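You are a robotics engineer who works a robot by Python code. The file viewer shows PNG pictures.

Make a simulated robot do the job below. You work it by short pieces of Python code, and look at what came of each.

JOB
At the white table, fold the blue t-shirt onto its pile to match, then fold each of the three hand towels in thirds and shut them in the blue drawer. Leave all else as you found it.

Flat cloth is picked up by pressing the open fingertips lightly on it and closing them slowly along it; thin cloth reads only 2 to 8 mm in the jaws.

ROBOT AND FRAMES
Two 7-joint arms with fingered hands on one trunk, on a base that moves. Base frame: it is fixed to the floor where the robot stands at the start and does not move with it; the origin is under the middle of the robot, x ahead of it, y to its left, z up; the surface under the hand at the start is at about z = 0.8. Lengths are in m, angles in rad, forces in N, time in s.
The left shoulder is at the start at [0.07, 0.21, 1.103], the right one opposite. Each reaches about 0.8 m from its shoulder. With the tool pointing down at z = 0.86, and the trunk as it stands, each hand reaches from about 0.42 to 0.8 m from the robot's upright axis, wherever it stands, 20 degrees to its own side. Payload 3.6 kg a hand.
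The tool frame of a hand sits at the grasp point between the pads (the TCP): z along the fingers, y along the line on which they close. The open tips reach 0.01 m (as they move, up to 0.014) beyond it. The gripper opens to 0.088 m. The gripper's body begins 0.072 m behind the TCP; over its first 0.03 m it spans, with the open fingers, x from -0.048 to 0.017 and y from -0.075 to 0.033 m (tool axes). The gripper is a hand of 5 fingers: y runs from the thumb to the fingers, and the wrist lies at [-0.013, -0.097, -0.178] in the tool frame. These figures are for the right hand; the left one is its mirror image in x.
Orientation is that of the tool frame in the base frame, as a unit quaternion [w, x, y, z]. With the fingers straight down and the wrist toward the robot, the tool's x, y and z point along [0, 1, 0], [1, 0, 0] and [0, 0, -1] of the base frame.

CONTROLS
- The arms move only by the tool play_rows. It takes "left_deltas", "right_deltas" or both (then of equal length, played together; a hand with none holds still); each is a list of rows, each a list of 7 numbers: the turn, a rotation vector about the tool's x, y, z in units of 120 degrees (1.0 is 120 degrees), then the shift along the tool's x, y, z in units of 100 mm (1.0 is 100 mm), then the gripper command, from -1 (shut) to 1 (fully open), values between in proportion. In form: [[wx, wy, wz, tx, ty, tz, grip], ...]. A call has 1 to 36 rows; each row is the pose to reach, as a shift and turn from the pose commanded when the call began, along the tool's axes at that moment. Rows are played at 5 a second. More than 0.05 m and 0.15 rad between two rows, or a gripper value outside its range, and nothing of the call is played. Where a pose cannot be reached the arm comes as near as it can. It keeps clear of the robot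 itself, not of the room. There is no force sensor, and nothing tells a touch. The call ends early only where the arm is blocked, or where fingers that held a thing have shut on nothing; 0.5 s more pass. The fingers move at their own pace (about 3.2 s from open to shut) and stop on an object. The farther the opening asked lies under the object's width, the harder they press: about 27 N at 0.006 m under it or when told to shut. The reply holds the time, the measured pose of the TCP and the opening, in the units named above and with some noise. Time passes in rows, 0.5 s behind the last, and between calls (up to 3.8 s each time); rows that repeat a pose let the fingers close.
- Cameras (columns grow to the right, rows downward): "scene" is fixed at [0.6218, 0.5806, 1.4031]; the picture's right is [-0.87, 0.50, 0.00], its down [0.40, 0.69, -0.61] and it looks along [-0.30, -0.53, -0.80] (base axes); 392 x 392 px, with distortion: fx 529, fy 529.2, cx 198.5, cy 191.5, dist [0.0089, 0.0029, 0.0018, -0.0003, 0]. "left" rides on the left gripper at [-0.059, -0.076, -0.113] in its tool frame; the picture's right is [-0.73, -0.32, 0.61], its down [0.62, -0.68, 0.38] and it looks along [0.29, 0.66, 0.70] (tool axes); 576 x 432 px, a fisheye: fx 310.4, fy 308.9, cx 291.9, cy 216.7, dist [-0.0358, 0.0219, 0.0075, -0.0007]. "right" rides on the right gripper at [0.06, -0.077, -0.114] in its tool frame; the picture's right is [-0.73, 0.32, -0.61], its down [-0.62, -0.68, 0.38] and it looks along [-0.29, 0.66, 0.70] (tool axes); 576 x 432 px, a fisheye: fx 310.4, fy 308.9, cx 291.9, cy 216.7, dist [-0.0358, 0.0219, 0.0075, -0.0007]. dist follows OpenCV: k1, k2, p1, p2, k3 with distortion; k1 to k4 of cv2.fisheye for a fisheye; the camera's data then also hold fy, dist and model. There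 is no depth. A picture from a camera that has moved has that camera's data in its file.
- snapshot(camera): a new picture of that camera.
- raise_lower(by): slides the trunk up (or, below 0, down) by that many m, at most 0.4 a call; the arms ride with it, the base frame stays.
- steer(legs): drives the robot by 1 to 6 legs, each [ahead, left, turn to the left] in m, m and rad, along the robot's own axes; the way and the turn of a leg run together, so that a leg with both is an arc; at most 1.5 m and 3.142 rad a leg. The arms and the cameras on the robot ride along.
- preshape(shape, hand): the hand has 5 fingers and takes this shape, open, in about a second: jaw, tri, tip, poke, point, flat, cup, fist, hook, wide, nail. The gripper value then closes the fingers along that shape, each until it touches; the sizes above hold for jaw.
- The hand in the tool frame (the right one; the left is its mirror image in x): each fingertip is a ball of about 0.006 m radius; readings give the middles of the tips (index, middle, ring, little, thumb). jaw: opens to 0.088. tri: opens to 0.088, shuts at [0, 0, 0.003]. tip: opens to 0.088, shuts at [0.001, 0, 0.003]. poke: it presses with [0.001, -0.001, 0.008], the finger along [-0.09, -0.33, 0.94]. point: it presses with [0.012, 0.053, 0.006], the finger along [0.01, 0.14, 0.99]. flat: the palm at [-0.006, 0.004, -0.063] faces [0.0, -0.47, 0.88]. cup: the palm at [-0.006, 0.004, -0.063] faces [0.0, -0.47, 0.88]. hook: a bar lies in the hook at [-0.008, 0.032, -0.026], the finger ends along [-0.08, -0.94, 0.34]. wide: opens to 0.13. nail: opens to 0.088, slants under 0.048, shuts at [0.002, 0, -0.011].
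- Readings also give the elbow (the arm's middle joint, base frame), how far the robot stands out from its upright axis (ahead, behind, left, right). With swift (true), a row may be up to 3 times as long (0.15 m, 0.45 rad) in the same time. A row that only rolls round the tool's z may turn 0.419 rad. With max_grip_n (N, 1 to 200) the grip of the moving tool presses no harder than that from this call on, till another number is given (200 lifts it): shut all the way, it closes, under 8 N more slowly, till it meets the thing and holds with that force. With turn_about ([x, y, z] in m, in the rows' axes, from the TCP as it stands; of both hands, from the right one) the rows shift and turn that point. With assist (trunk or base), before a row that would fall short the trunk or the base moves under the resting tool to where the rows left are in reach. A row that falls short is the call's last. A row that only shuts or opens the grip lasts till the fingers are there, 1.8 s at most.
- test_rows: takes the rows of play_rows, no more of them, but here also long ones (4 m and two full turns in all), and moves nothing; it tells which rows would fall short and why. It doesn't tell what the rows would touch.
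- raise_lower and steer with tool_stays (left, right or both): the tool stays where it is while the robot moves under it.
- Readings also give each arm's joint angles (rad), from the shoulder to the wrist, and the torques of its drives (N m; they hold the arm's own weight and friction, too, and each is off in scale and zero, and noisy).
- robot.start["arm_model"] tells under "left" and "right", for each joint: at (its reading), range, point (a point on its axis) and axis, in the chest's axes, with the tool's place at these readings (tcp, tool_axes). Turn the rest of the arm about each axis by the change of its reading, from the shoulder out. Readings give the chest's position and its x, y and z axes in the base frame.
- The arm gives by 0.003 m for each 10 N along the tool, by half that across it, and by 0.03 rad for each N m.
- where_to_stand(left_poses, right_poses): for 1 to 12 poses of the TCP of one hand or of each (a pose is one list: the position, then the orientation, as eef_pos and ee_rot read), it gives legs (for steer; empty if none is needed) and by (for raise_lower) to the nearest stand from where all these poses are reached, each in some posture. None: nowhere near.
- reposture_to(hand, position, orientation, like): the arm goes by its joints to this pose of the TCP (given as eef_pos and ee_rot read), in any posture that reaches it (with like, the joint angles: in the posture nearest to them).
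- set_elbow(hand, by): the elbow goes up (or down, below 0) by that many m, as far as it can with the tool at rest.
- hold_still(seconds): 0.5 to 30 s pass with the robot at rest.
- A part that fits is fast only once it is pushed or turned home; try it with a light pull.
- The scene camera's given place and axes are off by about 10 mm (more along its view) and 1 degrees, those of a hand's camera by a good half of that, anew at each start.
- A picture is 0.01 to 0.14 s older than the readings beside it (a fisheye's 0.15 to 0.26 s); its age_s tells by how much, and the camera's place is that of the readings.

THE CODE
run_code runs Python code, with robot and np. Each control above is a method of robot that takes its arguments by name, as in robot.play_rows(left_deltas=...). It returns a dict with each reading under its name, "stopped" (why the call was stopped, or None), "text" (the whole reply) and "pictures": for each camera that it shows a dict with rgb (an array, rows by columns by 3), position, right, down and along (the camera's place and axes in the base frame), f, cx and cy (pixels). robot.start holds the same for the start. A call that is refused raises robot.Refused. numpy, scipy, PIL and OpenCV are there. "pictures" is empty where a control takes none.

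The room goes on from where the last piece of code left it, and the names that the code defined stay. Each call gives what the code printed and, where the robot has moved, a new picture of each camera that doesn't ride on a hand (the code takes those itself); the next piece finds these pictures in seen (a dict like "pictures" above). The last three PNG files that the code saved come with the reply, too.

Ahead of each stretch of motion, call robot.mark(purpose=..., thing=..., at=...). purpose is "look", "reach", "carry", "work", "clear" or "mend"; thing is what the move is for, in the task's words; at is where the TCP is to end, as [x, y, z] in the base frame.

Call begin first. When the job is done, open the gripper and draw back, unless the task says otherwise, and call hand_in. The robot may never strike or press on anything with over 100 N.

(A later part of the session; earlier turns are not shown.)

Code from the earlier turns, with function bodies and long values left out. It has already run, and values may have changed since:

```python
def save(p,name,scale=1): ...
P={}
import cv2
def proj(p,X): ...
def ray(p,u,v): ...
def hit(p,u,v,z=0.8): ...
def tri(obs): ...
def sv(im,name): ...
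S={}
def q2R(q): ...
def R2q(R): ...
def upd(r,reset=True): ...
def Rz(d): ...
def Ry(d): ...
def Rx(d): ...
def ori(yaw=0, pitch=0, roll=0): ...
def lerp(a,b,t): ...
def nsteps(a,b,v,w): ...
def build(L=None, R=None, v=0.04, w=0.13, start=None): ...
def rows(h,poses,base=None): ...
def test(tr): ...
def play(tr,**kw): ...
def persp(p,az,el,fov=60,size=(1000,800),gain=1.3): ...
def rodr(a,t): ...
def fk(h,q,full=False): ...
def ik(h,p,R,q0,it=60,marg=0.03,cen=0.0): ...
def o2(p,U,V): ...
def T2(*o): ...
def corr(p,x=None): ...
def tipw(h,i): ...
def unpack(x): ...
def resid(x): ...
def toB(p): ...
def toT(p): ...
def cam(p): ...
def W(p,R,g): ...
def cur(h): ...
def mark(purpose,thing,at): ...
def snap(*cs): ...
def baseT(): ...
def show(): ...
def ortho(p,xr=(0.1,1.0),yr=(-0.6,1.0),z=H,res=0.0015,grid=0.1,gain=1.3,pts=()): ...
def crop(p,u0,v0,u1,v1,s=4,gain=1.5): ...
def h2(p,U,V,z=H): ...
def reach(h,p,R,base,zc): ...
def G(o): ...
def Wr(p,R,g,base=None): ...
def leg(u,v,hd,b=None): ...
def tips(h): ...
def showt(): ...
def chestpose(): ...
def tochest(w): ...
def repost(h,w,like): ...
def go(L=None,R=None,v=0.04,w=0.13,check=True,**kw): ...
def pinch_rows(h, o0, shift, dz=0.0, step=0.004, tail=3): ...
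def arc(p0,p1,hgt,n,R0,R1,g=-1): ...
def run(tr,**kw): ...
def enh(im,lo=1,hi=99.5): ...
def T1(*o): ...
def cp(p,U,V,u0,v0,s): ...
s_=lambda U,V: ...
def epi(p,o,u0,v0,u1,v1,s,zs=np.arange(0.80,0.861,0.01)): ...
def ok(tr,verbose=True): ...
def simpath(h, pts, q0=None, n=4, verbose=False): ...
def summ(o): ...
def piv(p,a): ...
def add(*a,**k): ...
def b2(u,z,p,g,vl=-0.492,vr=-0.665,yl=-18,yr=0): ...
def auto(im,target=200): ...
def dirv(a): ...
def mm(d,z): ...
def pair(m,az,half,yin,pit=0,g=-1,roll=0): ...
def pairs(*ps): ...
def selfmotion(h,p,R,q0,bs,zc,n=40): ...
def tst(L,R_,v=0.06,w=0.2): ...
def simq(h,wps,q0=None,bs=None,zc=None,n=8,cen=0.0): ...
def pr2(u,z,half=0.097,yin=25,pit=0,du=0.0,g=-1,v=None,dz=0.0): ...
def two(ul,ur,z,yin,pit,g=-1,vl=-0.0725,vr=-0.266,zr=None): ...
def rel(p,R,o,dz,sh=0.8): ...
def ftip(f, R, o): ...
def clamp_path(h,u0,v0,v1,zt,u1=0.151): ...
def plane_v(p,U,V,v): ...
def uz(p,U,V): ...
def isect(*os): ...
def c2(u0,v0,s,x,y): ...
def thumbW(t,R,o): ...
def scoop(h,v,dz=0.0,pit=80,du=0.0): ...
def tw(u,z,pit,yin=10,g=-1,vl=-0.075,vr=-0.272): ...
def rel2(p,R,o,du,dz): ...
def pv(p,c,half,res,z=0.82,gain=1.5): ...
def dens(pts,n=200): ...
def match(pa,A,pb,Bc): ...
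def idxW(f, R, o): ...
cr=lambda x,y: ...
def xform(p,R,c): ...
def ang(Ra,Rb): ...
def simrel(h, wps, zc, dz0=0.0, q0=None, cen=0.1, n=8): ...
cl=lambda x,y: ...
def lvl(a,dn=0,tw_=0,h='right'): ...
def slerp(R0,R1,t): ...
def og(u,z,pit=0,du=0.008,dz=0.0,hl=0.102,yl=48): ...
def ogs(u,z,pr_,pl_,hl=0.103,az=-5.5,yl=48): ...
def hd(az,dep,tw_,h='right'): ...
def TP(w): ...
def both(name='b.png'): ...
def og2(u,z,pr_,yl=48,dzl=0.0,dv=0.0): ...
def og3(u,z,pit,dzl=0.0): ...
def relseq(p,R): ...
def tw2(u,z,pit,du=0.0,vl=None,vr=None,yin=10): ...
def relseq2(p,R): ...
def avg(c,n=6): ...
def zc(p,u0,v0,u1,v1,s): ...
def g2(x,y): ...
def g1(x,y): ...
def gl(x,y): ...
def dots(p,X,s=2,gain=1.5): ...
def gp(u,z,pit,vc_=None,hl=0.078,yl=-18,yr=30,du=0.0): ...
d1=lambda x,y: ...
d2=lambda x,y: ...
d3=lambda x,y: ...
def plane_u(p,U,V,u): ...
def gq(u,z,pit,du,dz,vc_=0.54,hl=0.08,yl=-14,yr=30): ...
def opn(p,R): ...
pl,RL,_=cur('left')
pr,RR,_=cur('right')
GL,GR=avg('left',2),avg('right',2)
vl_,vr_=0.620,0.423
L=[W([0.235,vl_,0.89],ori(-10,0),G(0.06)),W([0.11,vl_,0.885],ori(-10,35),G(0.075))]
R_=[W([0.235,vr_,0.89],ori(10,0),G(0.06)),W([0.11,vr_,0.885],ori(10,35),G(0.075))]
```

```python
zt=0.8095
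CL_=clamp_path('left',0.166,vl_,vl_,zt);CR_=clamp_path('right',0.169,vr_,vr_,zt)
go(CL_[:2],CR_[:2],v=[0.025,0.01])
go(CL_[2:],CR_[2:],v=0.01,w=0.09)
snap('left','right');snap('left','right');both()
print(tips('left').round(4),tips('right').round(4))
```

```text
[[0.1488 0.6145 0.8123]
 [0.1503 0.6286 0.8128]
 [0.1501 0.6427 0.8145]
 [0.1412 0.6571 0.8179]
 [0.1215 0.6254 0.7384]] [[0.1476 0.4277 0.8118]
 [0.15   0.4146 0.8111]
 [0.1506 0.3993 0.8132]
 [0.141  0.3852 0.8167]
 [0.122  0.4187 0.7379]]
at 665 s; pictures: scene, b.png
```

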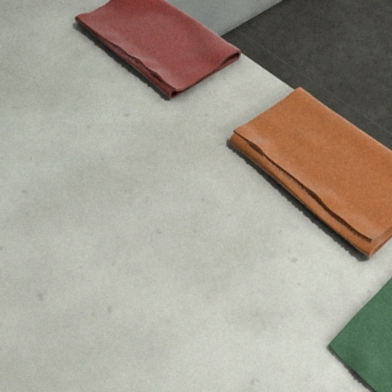

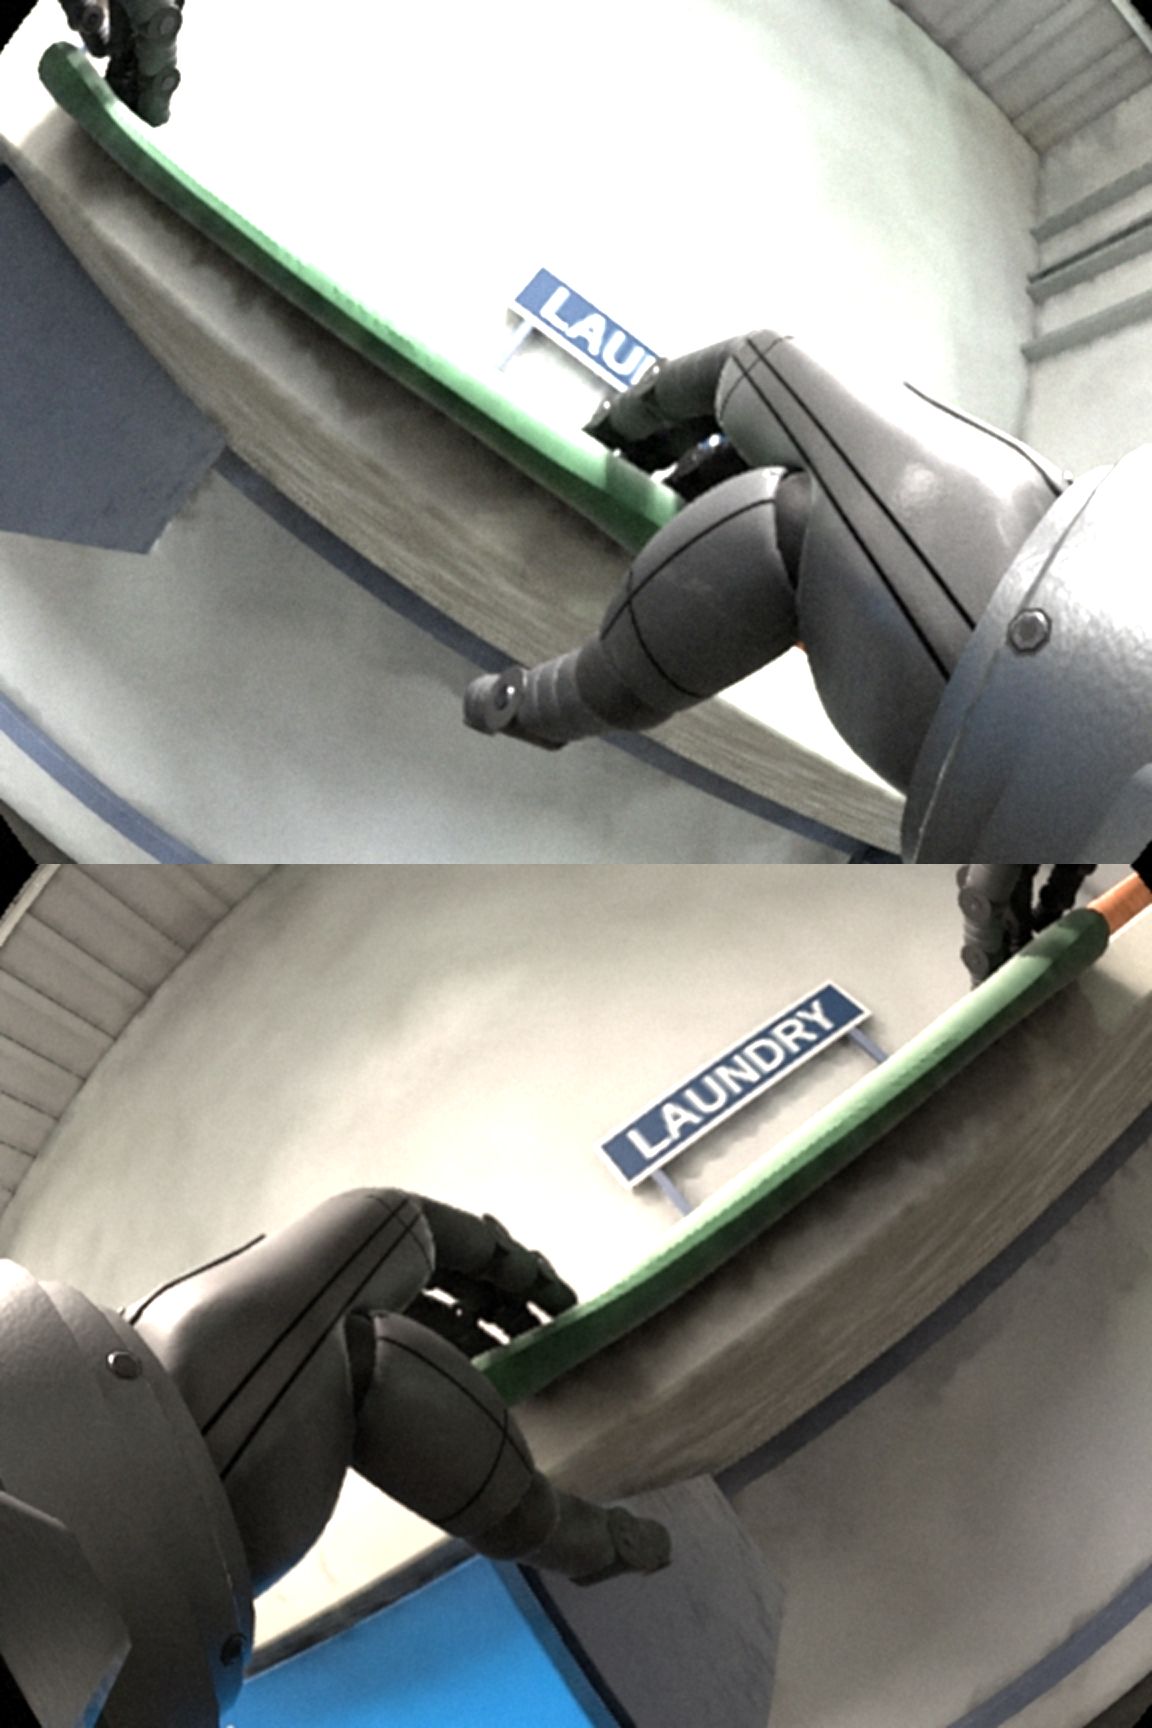

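```python
print(P['right']['position'],P['left']['position'])
for c,U,V,v in[('right',50,65,0.655),('right',70,45,0.655),('right',60,108,0.655),('left',1100,925-864,0.39),('left',1085,908-864,0.39),('left',1100,960-864,0.39)]:
    p=P[c];d=ray(p,(U-.5)/2,(V-.5)/2);t=(v-p['position'][1])/d[1];print(c,(p['position']+t*d).round(4))
print(hit(P['scene'],330,346,0.803))
print([w for w in [toT(x[0]).round(3) for x in scoop('left',vl_,0.003)]])
```

```text
[-0.0115187   0.45411262  0.74487037] [-0.0168423   0.58200846  0.73882363]
right [0.1342 0.655  0.7963]
right [0.1323 0.655  0.8058]
right [0.1537 0.655  0.7928]
left [0.1275 0.39   0.7966]
left [0.1253 0.39   0.8038]
left [0.1407 0.39   0.7914]
[0.45436621 0.39489059 0.803     ]
[array([0.144, 0.619, 0.777]), array([0.15 , 0.619, 0.779]), array([0.15 , 0.619, 0.782]), array([0.15 , 0.62 , 0.785]), array([0.147, 0.62 , 0.787]), array([0.143, 0.62 , 0.791]), array([0.139, 0.62 , 0.795]), array([0.138, 0.62 , 0.799]), array([0.137, 0.62 , 0.802]), array([0.135, 0.62 , 0.805]), array([0.134, 0.62 , 0.807]), array([0.132, 0.62 , 0.81 ]), array([0.131, 0.62 , 0.809]), array([0.131, 0.62 , 0.81 ]), array([0.131, 0.62 , 0.81 ])]
at 665 s; pictures: none, as the robot has not moved
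```

```python
run({'left':scoop('left',vl_,0.002,du=0.004),'right':scoop('right',vr_,0.002,du=0.004)})
snap('left','right');snap('left','right');both()
print(S['left_gripper_opening'] if 'left_gripper_opening' in S else [k for k in S])
print(tips('left').round(4),tips('right').round(4))
```

```text
['stopped', 'time', 'left_eef_pos', 'left_ee_rot', 'left_opening', 'left_shape', 'left_fingertips', 'left_joint angles', 'left_joint torques', 'left_elbow', 'right_eef_pos', 'right_ee_rot', 'right_opening', 'right_shape', 'right_fingertips', 'right_joint angles', 'right_joint torques', 'right_elbow', 'trunk travel left (down, up)', 'robot x, y, heading', 'stands out', 'chest position', 'chest axes', 'arm_model', "left joints allow a turn about the tool's z of", "right joints allow a turn about the tool's z of", 'left hand out of reach, approached as far as the arm can', 'stopped in row 6 (right hand)']
[[0.1378 0.6179 0.8198]
 [0.1377 0.6279 0.8167]
 [0.1383 0.6426 0.8139]
 [0.1303 0.6567 0.8179]
 [0.1337 0.6215 0.8048]] [[0.1373 0.428  0.8221]
 [0.1382 0.4147 0.819 ]
 [0.1382 0.4008 0.8161]
 [0.1312 0.3859 0.8196]
 [0.1323 0.423  0.8075]]
at 669 s; pictures: scene, b.png
```

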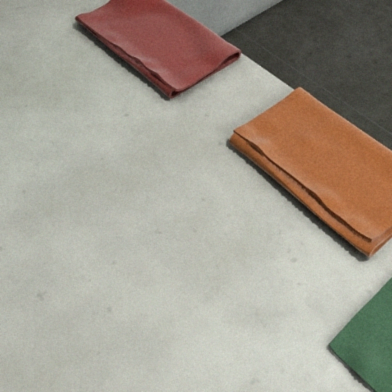

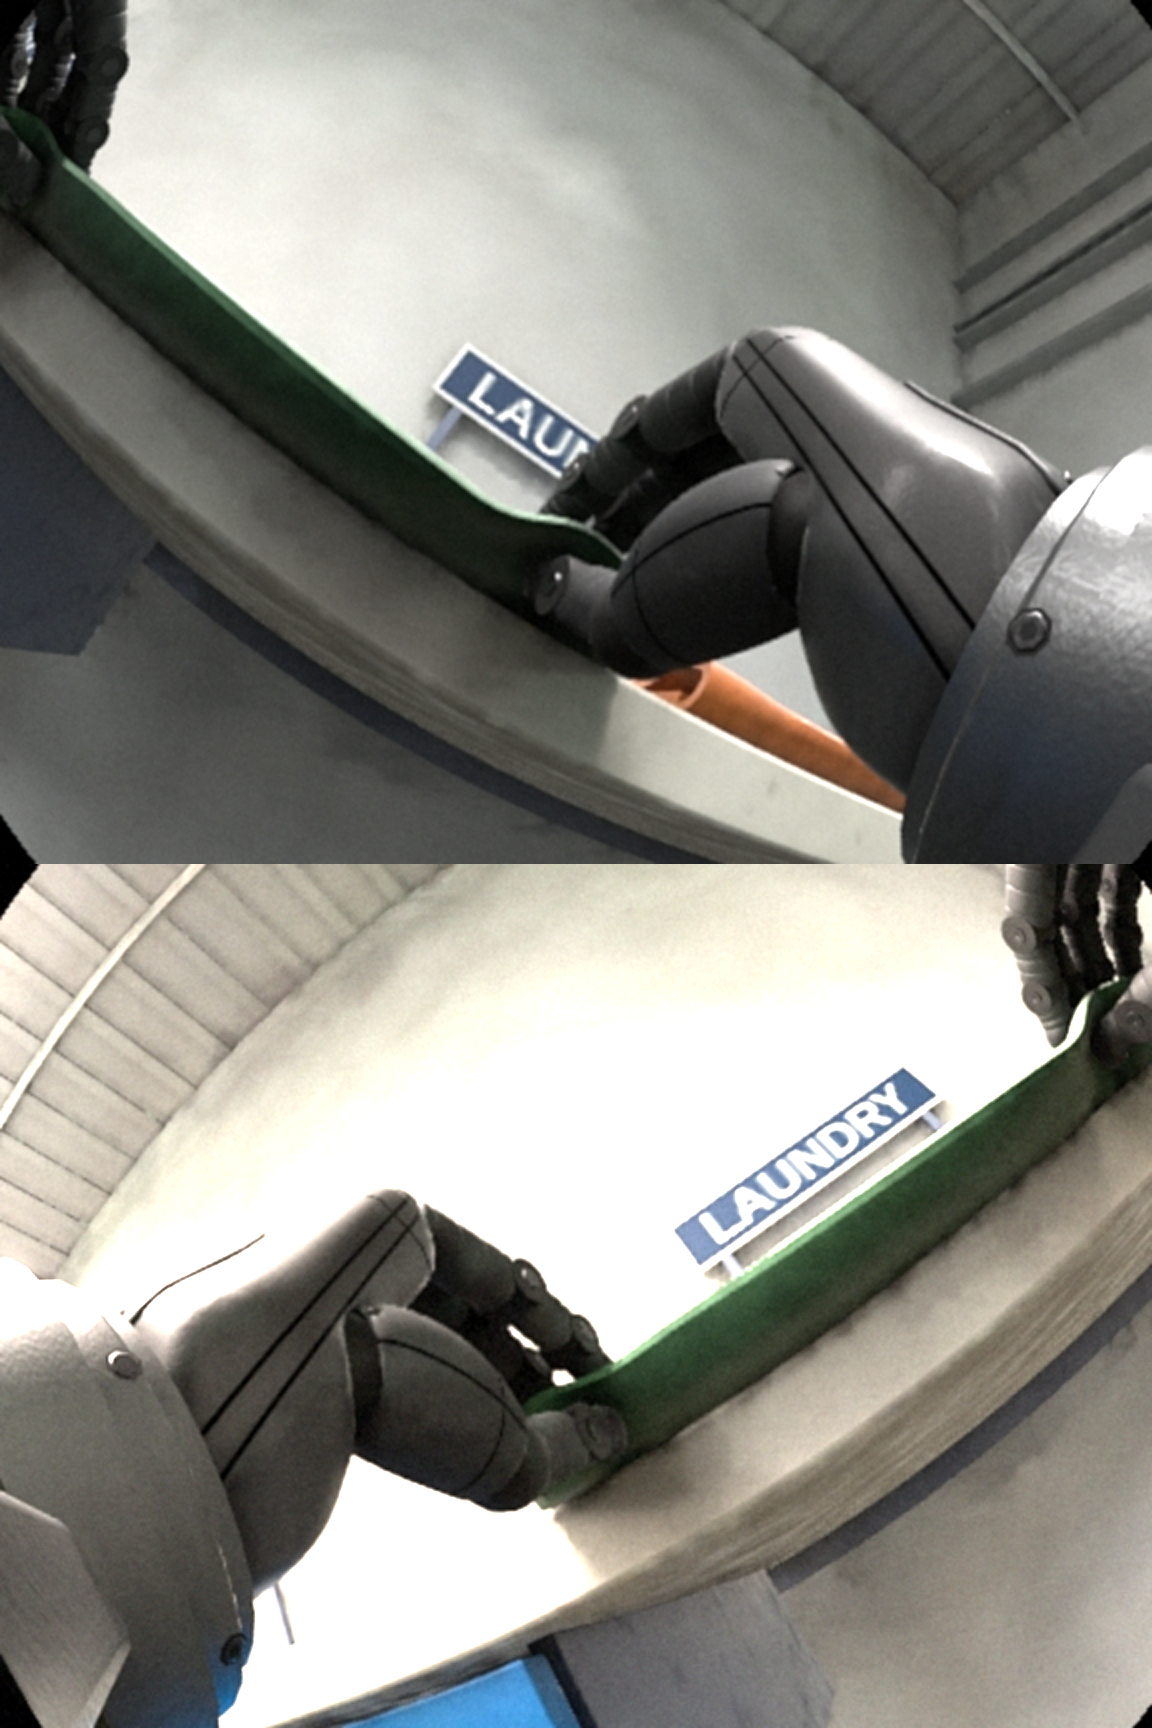

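```python
print(S['left_opening'],S['right_opening'])
mark('work','green hand towel',[0.29,vl_,0.83])
ps=[tw2(0.09,0.825,75),tw2(0.008,0.845,62),tw2(0.045,0.893,52),tw2(0.105,0.936,36),tw2(0.155,0.946,21)]
go(*pairs(*ps),v=0.022,w=0.11)
snap('left','right','scene');snap('left','right','scene');both()
print(S['left_opening'],S['right_opening'])
```

```text
0.0038 0.0087
0.0 0.0009
at 674 s; pictures: scene, b.png
```

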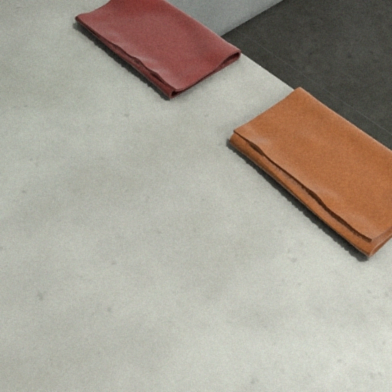

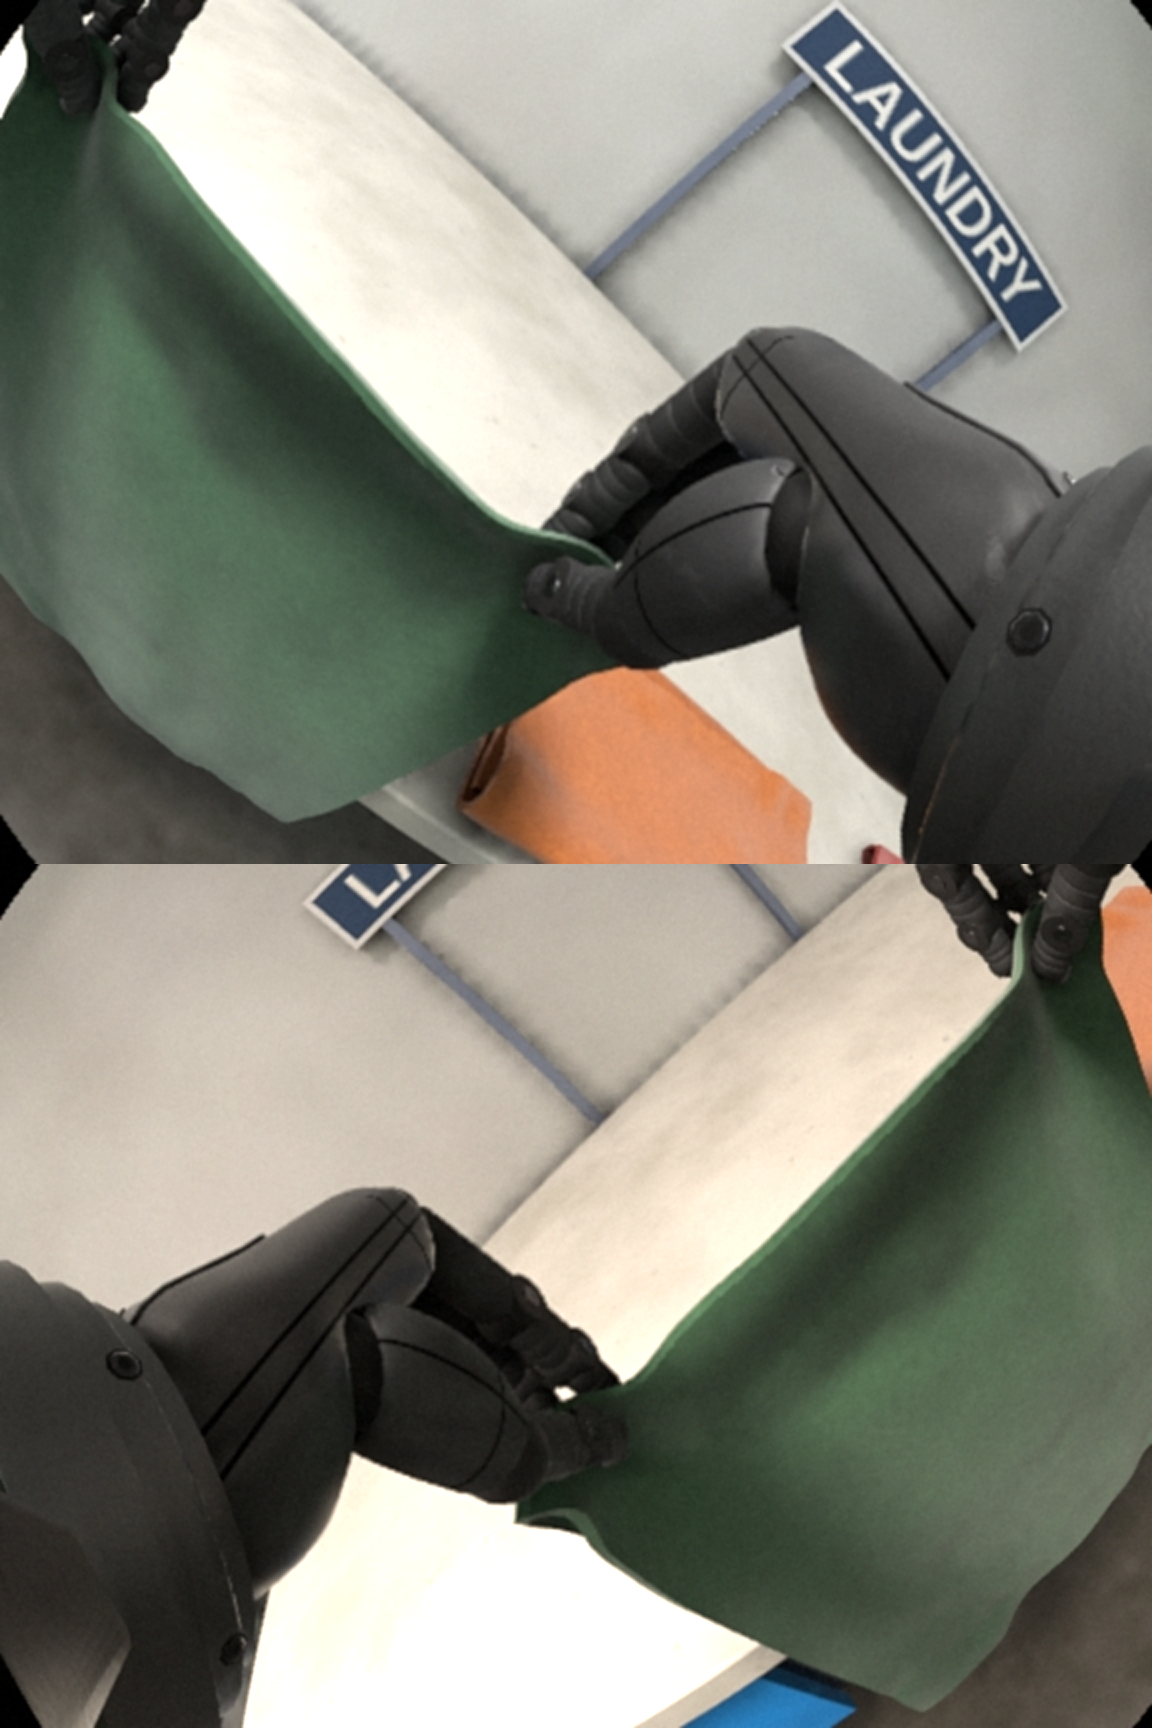

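```python
print(P['right']['position'],P['left']['position'])
for c,U,V,v in[('right',285,822,0.39),('right',360,800,0.39),('right',500,725,0.39),('left',930,1710-864,0.655),('left',780,1655-864,0.655),('left',660,1600-864,0.655),('left',585,1535-864,0.655),('left',517,1522-864,0.655)]:
    p=P[c];print(c,U,V,plane_v(p,U,V,v),h2(p,U,V,0.8).round(3),h2(p,U,V,0.77).round(3))
sv(np.hstack([auto(ortho(P[c],(0.0,0.45),(0.3,0.75),0.80,0.0006,0.05,1.0)) for c in('left','right')]),'o.png')
sv(cv2.resize(P['scene']['rgb'][200:,250:],None,fx=5,fy=5,interpolation=cv2.INTER_CUBIC),'s.png')
```

```text
[0.03340801 0.46137327 1.03002274] [0.02212691 0.57581403 1.02964128]
right 285 822 [0.1497 0.39   0.6925] [0.113 0.413 0.8  ] [0.123 0.406 0.77 ]
right 360 800 [0.1444 0.39   0.7925] [0.141 0.392 0.8  ] [0.155 0.383 0.77 ]
right 500 725 [0.1531 0.39   0.884 ] [0.222 0.349 0.8  ] [0.246 0.334 0.77 ]
left 930 846 [0.1486 0.655  0.5517] [0.083 0.614 0.8  ] [0.091 0.619 0.77 ]
left 780 791 [0.1461 0.655  0.7927] [0.142 0.653 0.8  ] [0.158 0.663 0.77 ]
left 660 736 [0.1466 0.655  0.8763] [0.209 0.694 0.8  ] [0.233 0.71  0.77 ]
left 585 671 [0.1611 0.655  0.9084] [0.285 0.726 0.8  ] [0.32  0.745 0.77 ]
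left 517 658 [0.1477 0.655  0.9395] [0.342 0.778 0.8  ] [0.384 0.804 0.77 ]
at 674 s; pictures: o.png, s.png
```

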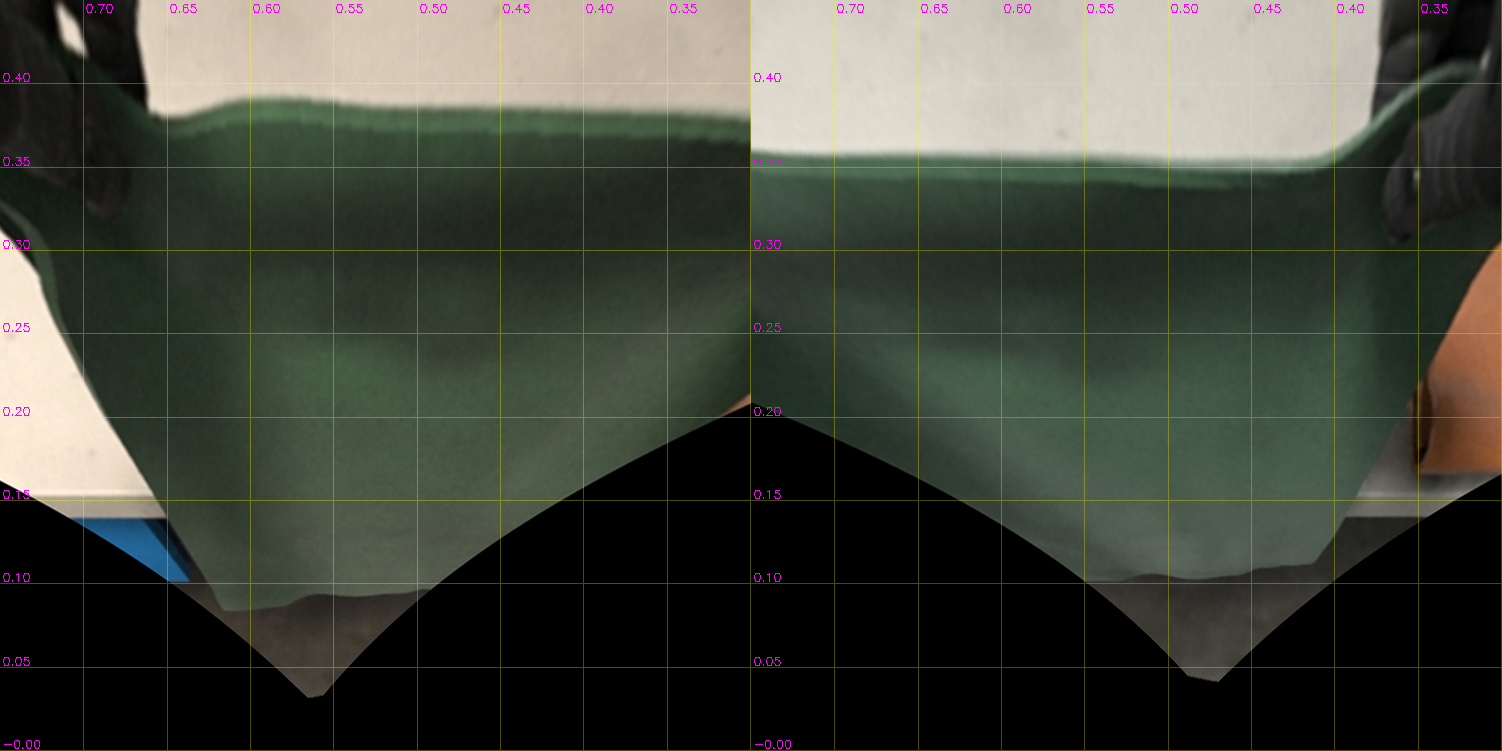

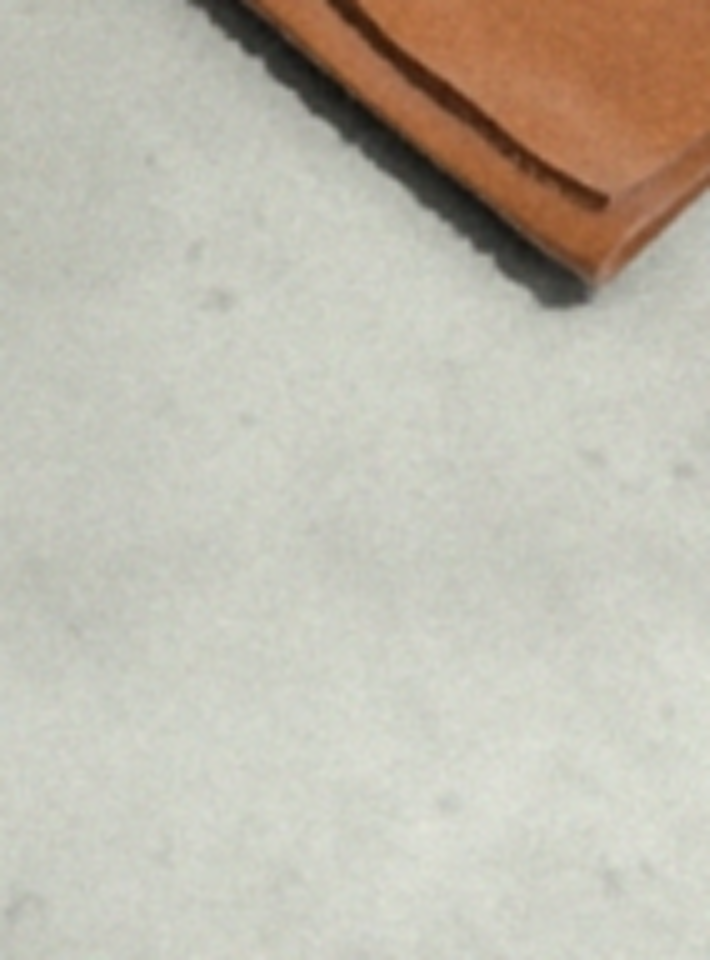

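```python
mark('mend','green hand towel',[0.39,vl_,1.135])
ps=[tw2(0.155,1.05,18),tw2(0.165,1.125,15),tw2(0.20,1.145,15),tw2(0.30,1.145,15),tw2(0.37,1.14,15),tw2(0.39,1.135,15)]
print(tst(*pairs(*ps)))
ps2=[tw2(0.35,1.105,15),tw2(0.27,1.05,18),tw2(0.20,1.0,22),tw2(0.115,0.943,30)]
print(tst(*pairs(*(ps+ps2))))
for h,i in(('left',0),('right',1)):
    print(h,[ (list(q),e) for q,e in simq(h,[p[i] for p in ps+ps2],zc=1.214,cen=0.05)][::2])
```

```text
(10, 'every row is in reach')
(17, 'every row is in reach')
left [([np.float64(1.43), np.float64(0.87), np.float64(-1.52), np.float64(2.36), np.float64(0.53), np.float64(-1.38), np.float64(1.4)], np.float64(0.0)), ([np.float64(1.99), np.float64(0.79), np.float64(-1.79), np.float64(2.13), np.float64(0.99), np.float64(-1.17), np.float64(1.34)], np.float64(0.0)), ([np.float64(1.76), np.float64(0.51), np.float64(-1.64), np.float64(1.34), np.float64(1.09), np.float64(-0.94), np.float64(0.86)], np.float64(0.0)), ([np.float64(1.65), np.float64(0.57), np.float64(-1.57), np.float64(1.48), np.float64(0.94), np.float64(-0.99), np.float64(0.94)], np.float64(0.0)), ([np.float64(1.35), np.float64(0.83), np.float64(-1.64), np.float64(2.19), np.float64(0.29), np.float64(-1.2), np.float64(1.46)], np.float64(0.0))]
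right [([np.float64(1.45), np.float64(0.86), np.float64(-1.54), np.float64(2.36), np.float64(0.53), np.float64(-1.37), np.float64(1.41)], np.float64(0.0)), ([np.float64(2.0), np.float64(0.78), np.float64(-1.79), np.float64(2.12), np.float64(0.99), np.float64(-1.17), np.float64(1.35)], np.float64(0.0)), ([np.float64(1.76), np.float64(0.49), np.float64(-1.65), np.float64(1.34), np.float64(1.09), np.float64(-0.95), np.float64(0.86)], np.float64(0.0)), ([np.float64(1.65), np.float64(0.55), np.float64(-1.57), np.float64(1.47), np.float64(0.94), np.float64(-0.99), np.float64(0.94)], np.float64(0.0)), ([np.float64(1.36), np.float64(0.82), np.float64(-1.64), np.float64(2.18), np.float64(0.3), np.float64(-1.21), np.float64(1.46)], np.float64(0.0))]
at 674 s; pictures: scene
```

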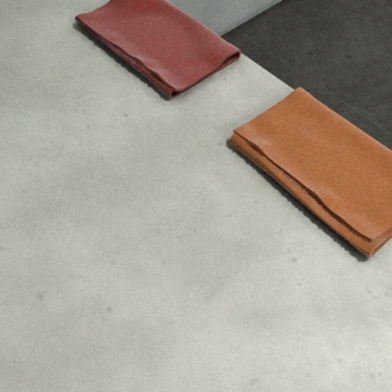

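```python
go(*pairs(*ps),v=[0.025,0.025,0.018,0.022,0.018,0.01],w=0.1)
snap('left','right','scene');snap('left','right','scene');both()
print(S['left_opening'],S['right_opening'])
sv(cv2.resize(P['scene']['rgb'],None,fx=2.5,fy=2.5,interpolation=cv2.INTER_CUBIC),'s.png')
```

```text
0.0 0.0009
at 684 s; pictures: scene, b.png, s.png
```

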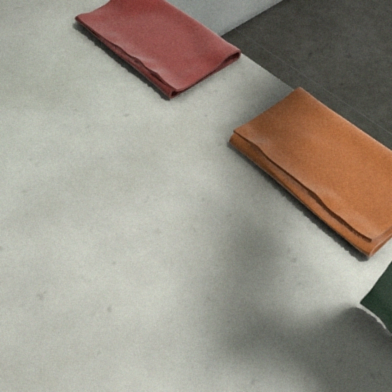

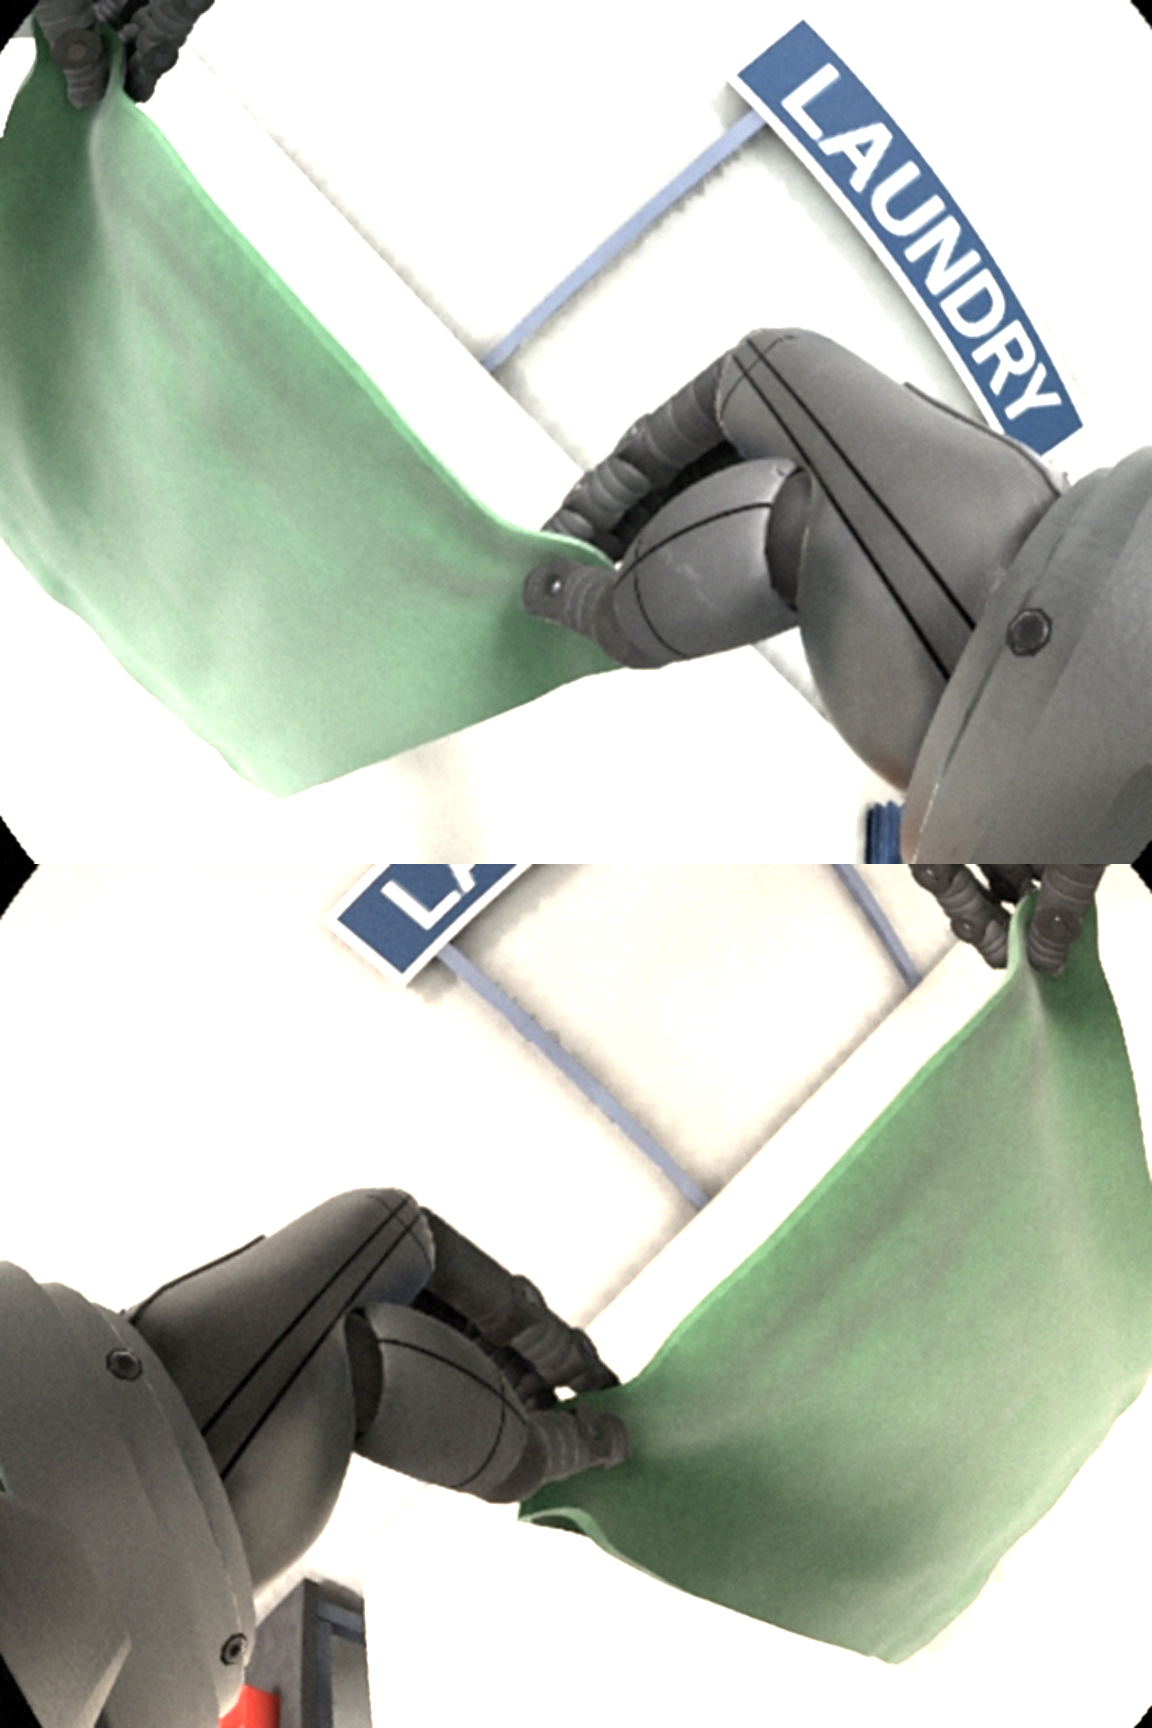

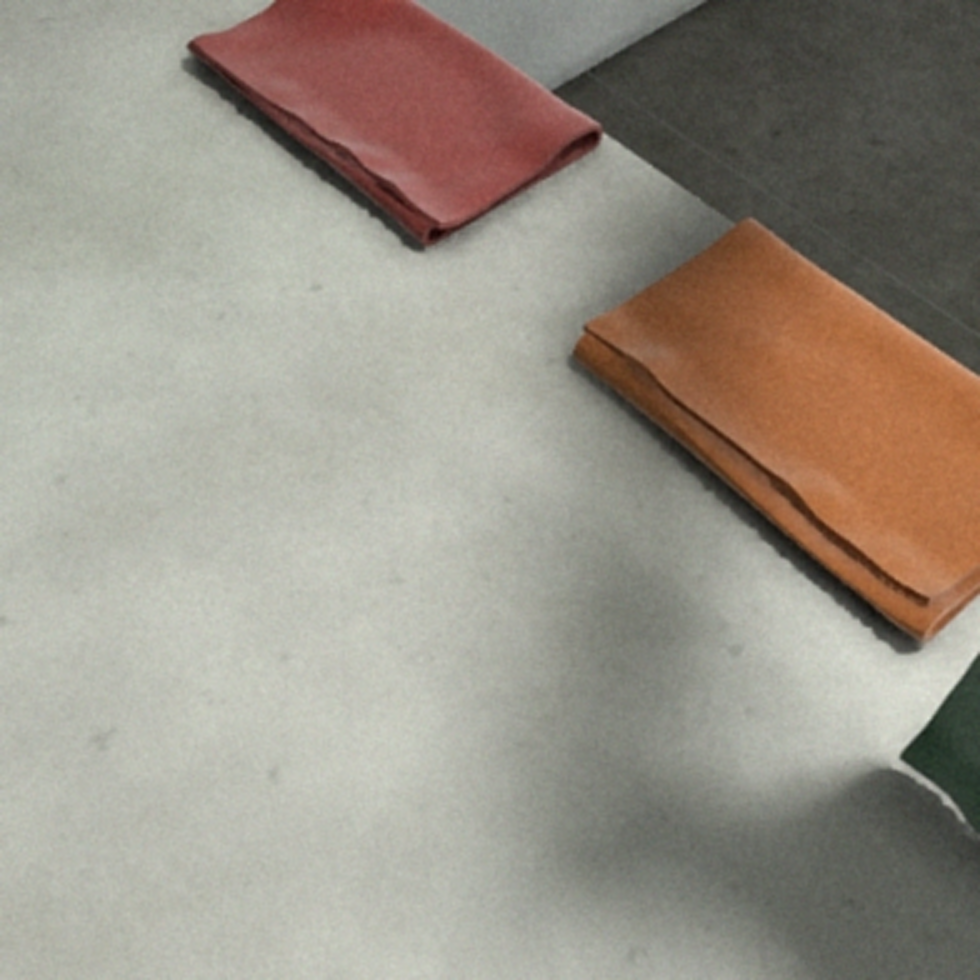

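```python
X,r=tri([(P['scene'],360.6,303),o2(P['right'],281,797)]);print(X,r)
print(h2(P['left'],897,1665-864,0.81))
```

```text
[0.38880871 0.38372484 0.81388211] [np.float64(0.0030267112067806044), np.float64(0.0030267112067806847)]
[0.37207354 0.65149783 0.81      ]
at 684 s; pictures: none, as the robot has not moved
```

```python
ps2=[tw2(0.362,1.120,15),tw2(0.33,1.098,15),tw2(0.26,1.048,18),tw2(0.19,0.996,22),tw2(0.13,0.95,28)]
go(*pairs(*ps2),v=0.018,w=0.1)
snap('left','right','scene');snap('left','right','scene');both()
print(S['left_opening'],S['right_opening'])
sv(cv2.resize(P['scene']['rgb'][200:,250:],None,fx=5,fy=5,interpolation=cv2.INTER_CUBIC),'s.png')
sv(np.hstack([auto(ortho(P[c],(0.0,0.45),(0.3,0.75),0.805,0.0006,0.05,1.0)) for c in('left','right')]),'o.png')
```

```text
0.0 0.0006
at 689 s; pictures: scene, b.png, s.png, o.png
```

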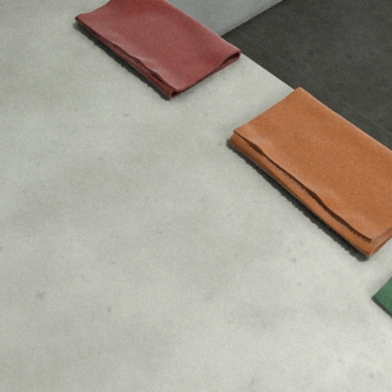

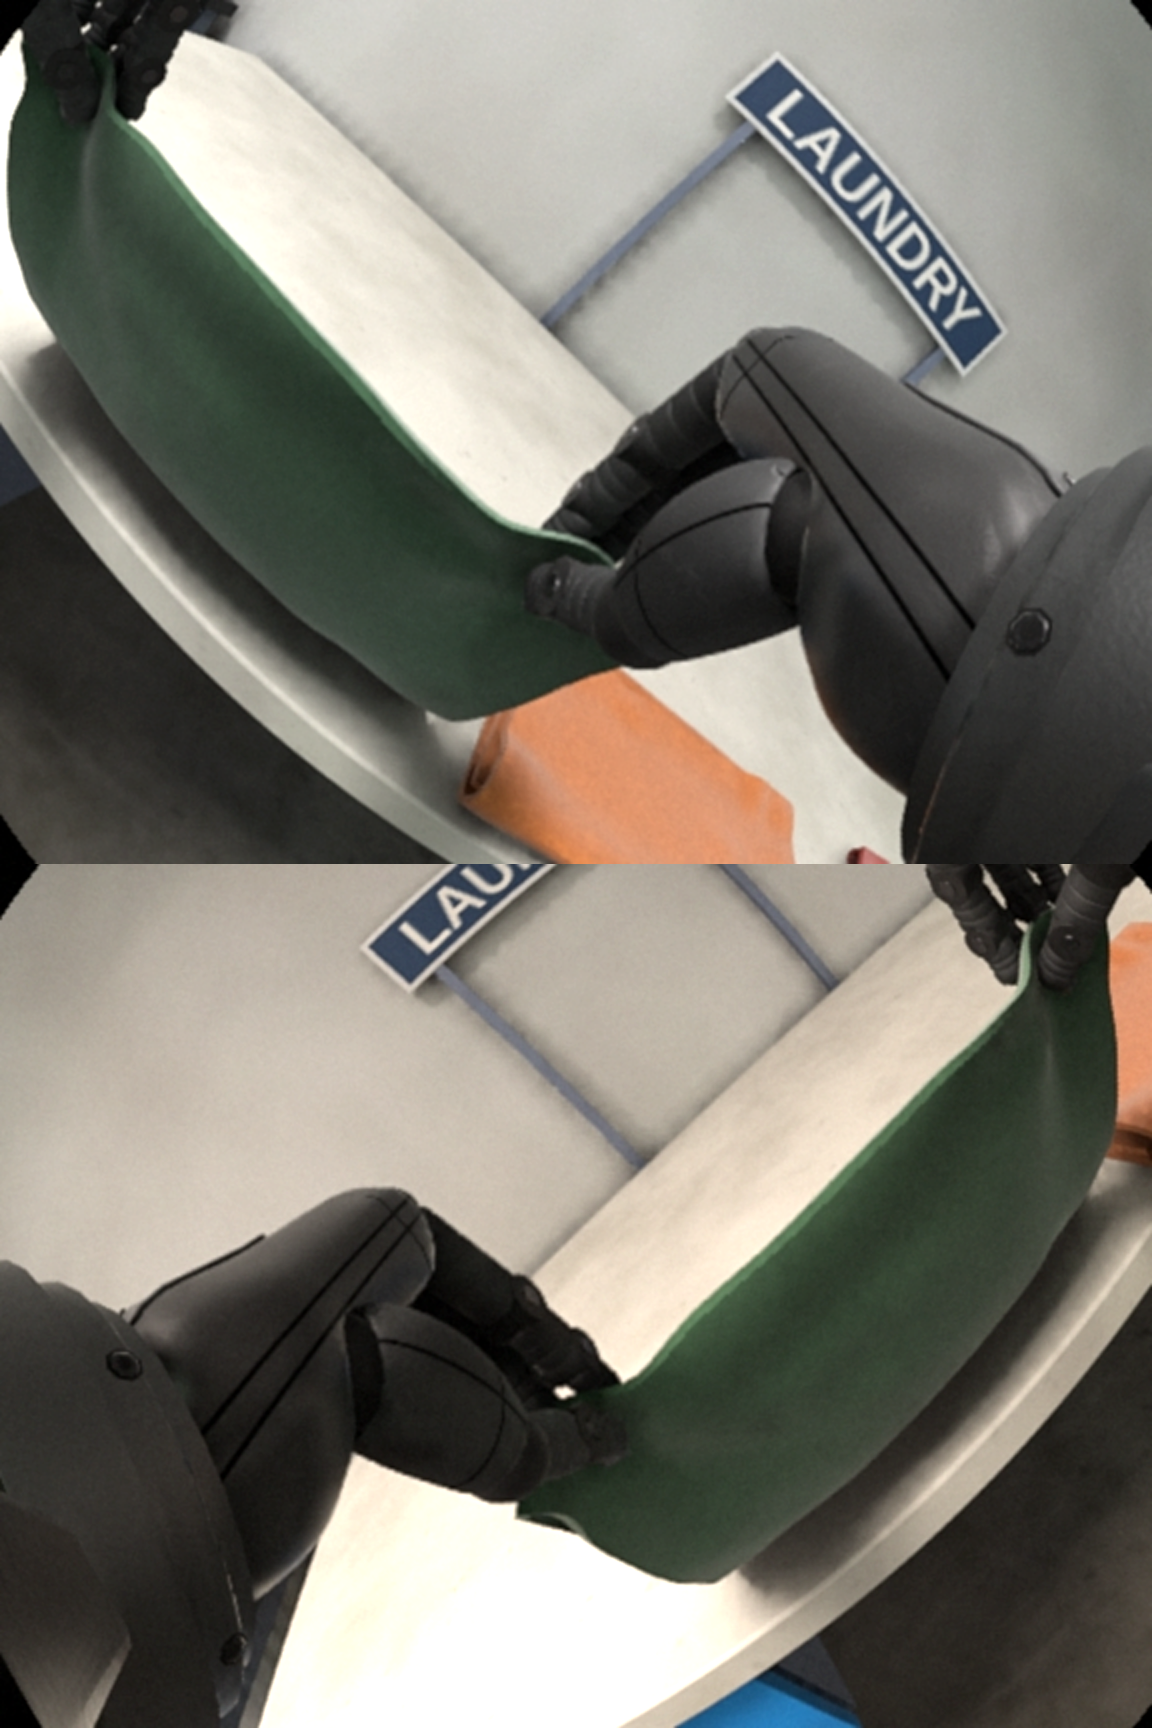

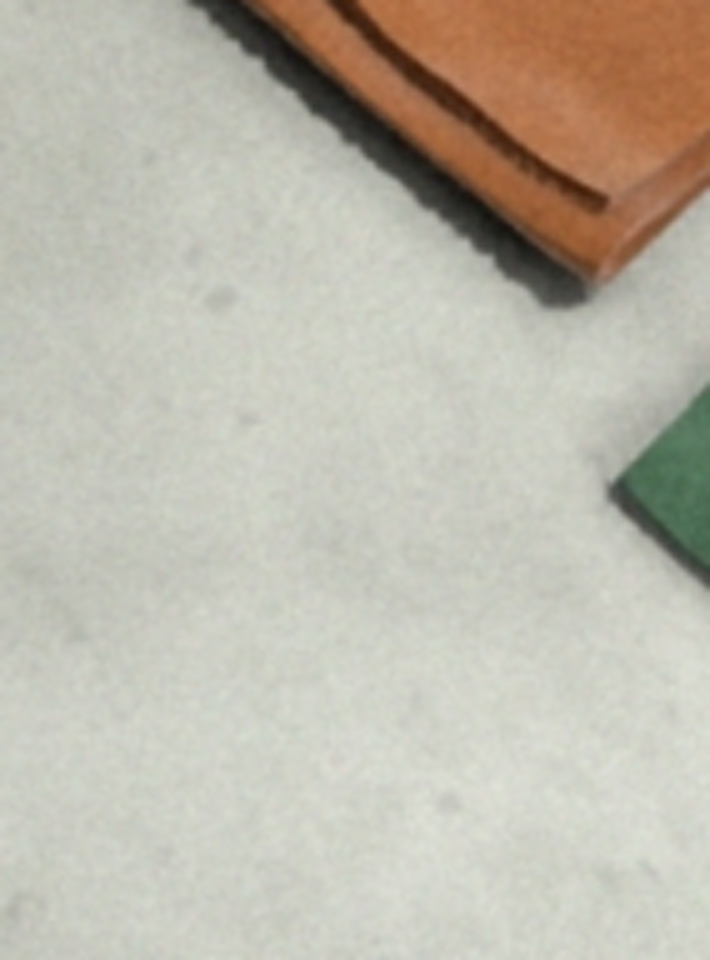

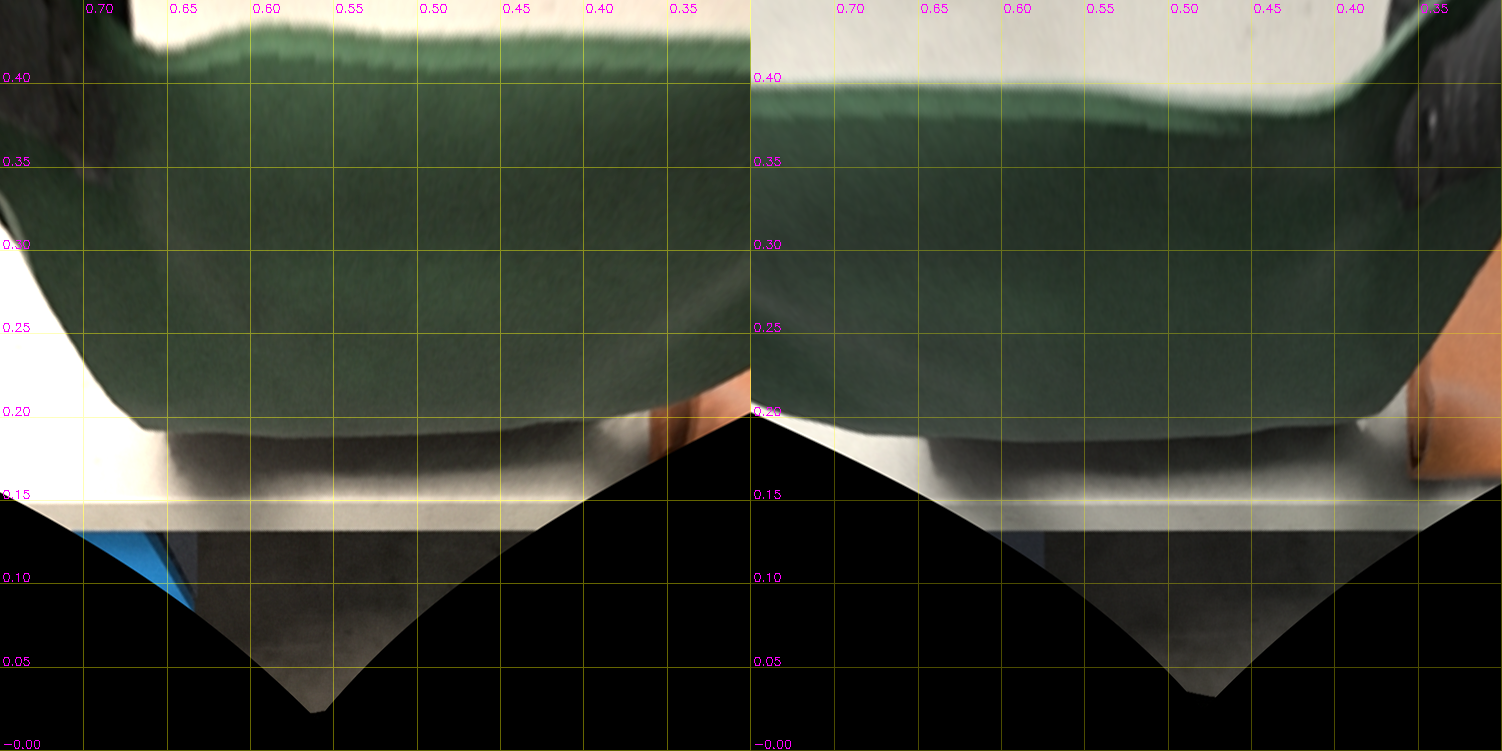

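```python
print(hit(P['scene'],372.8,297.2,0.804),hit(P['scene'],391,313,0.804))
```

```text
[0.36643547 0.39116659 0.804     ] [0.36688056 0.41888713 0.804     ]
at 689 s; pictures: none, as the robot has not moved
```

```python
mark('work','green hand towel',[0.30,vl_,0.83])
ps=[tw2(0.096,0.95,30),tw2(0.14,0.949,23),tw2(0.175,0.945,16),tw2(0.228,0.931,3),tw2(0.268,0.897,-12)]
go(*pairs(*ps),v=[0.012,0.02,0.02,0.02,0.02],w=0.1)
snap('left','right','scene');snap('left','right','scene');both()
print(S['left_opening'],S['right_opening'])
sv(np.hstack([auto(ortho(P[c],(0.05,0.5),(0.3,0.75),0.804,0.0006,0.05,1.0)) for c in('left','right')]),'o.png')
```

```text
0.0 0.0003
at 692 s; pictures: scene, b.png, o.png
```

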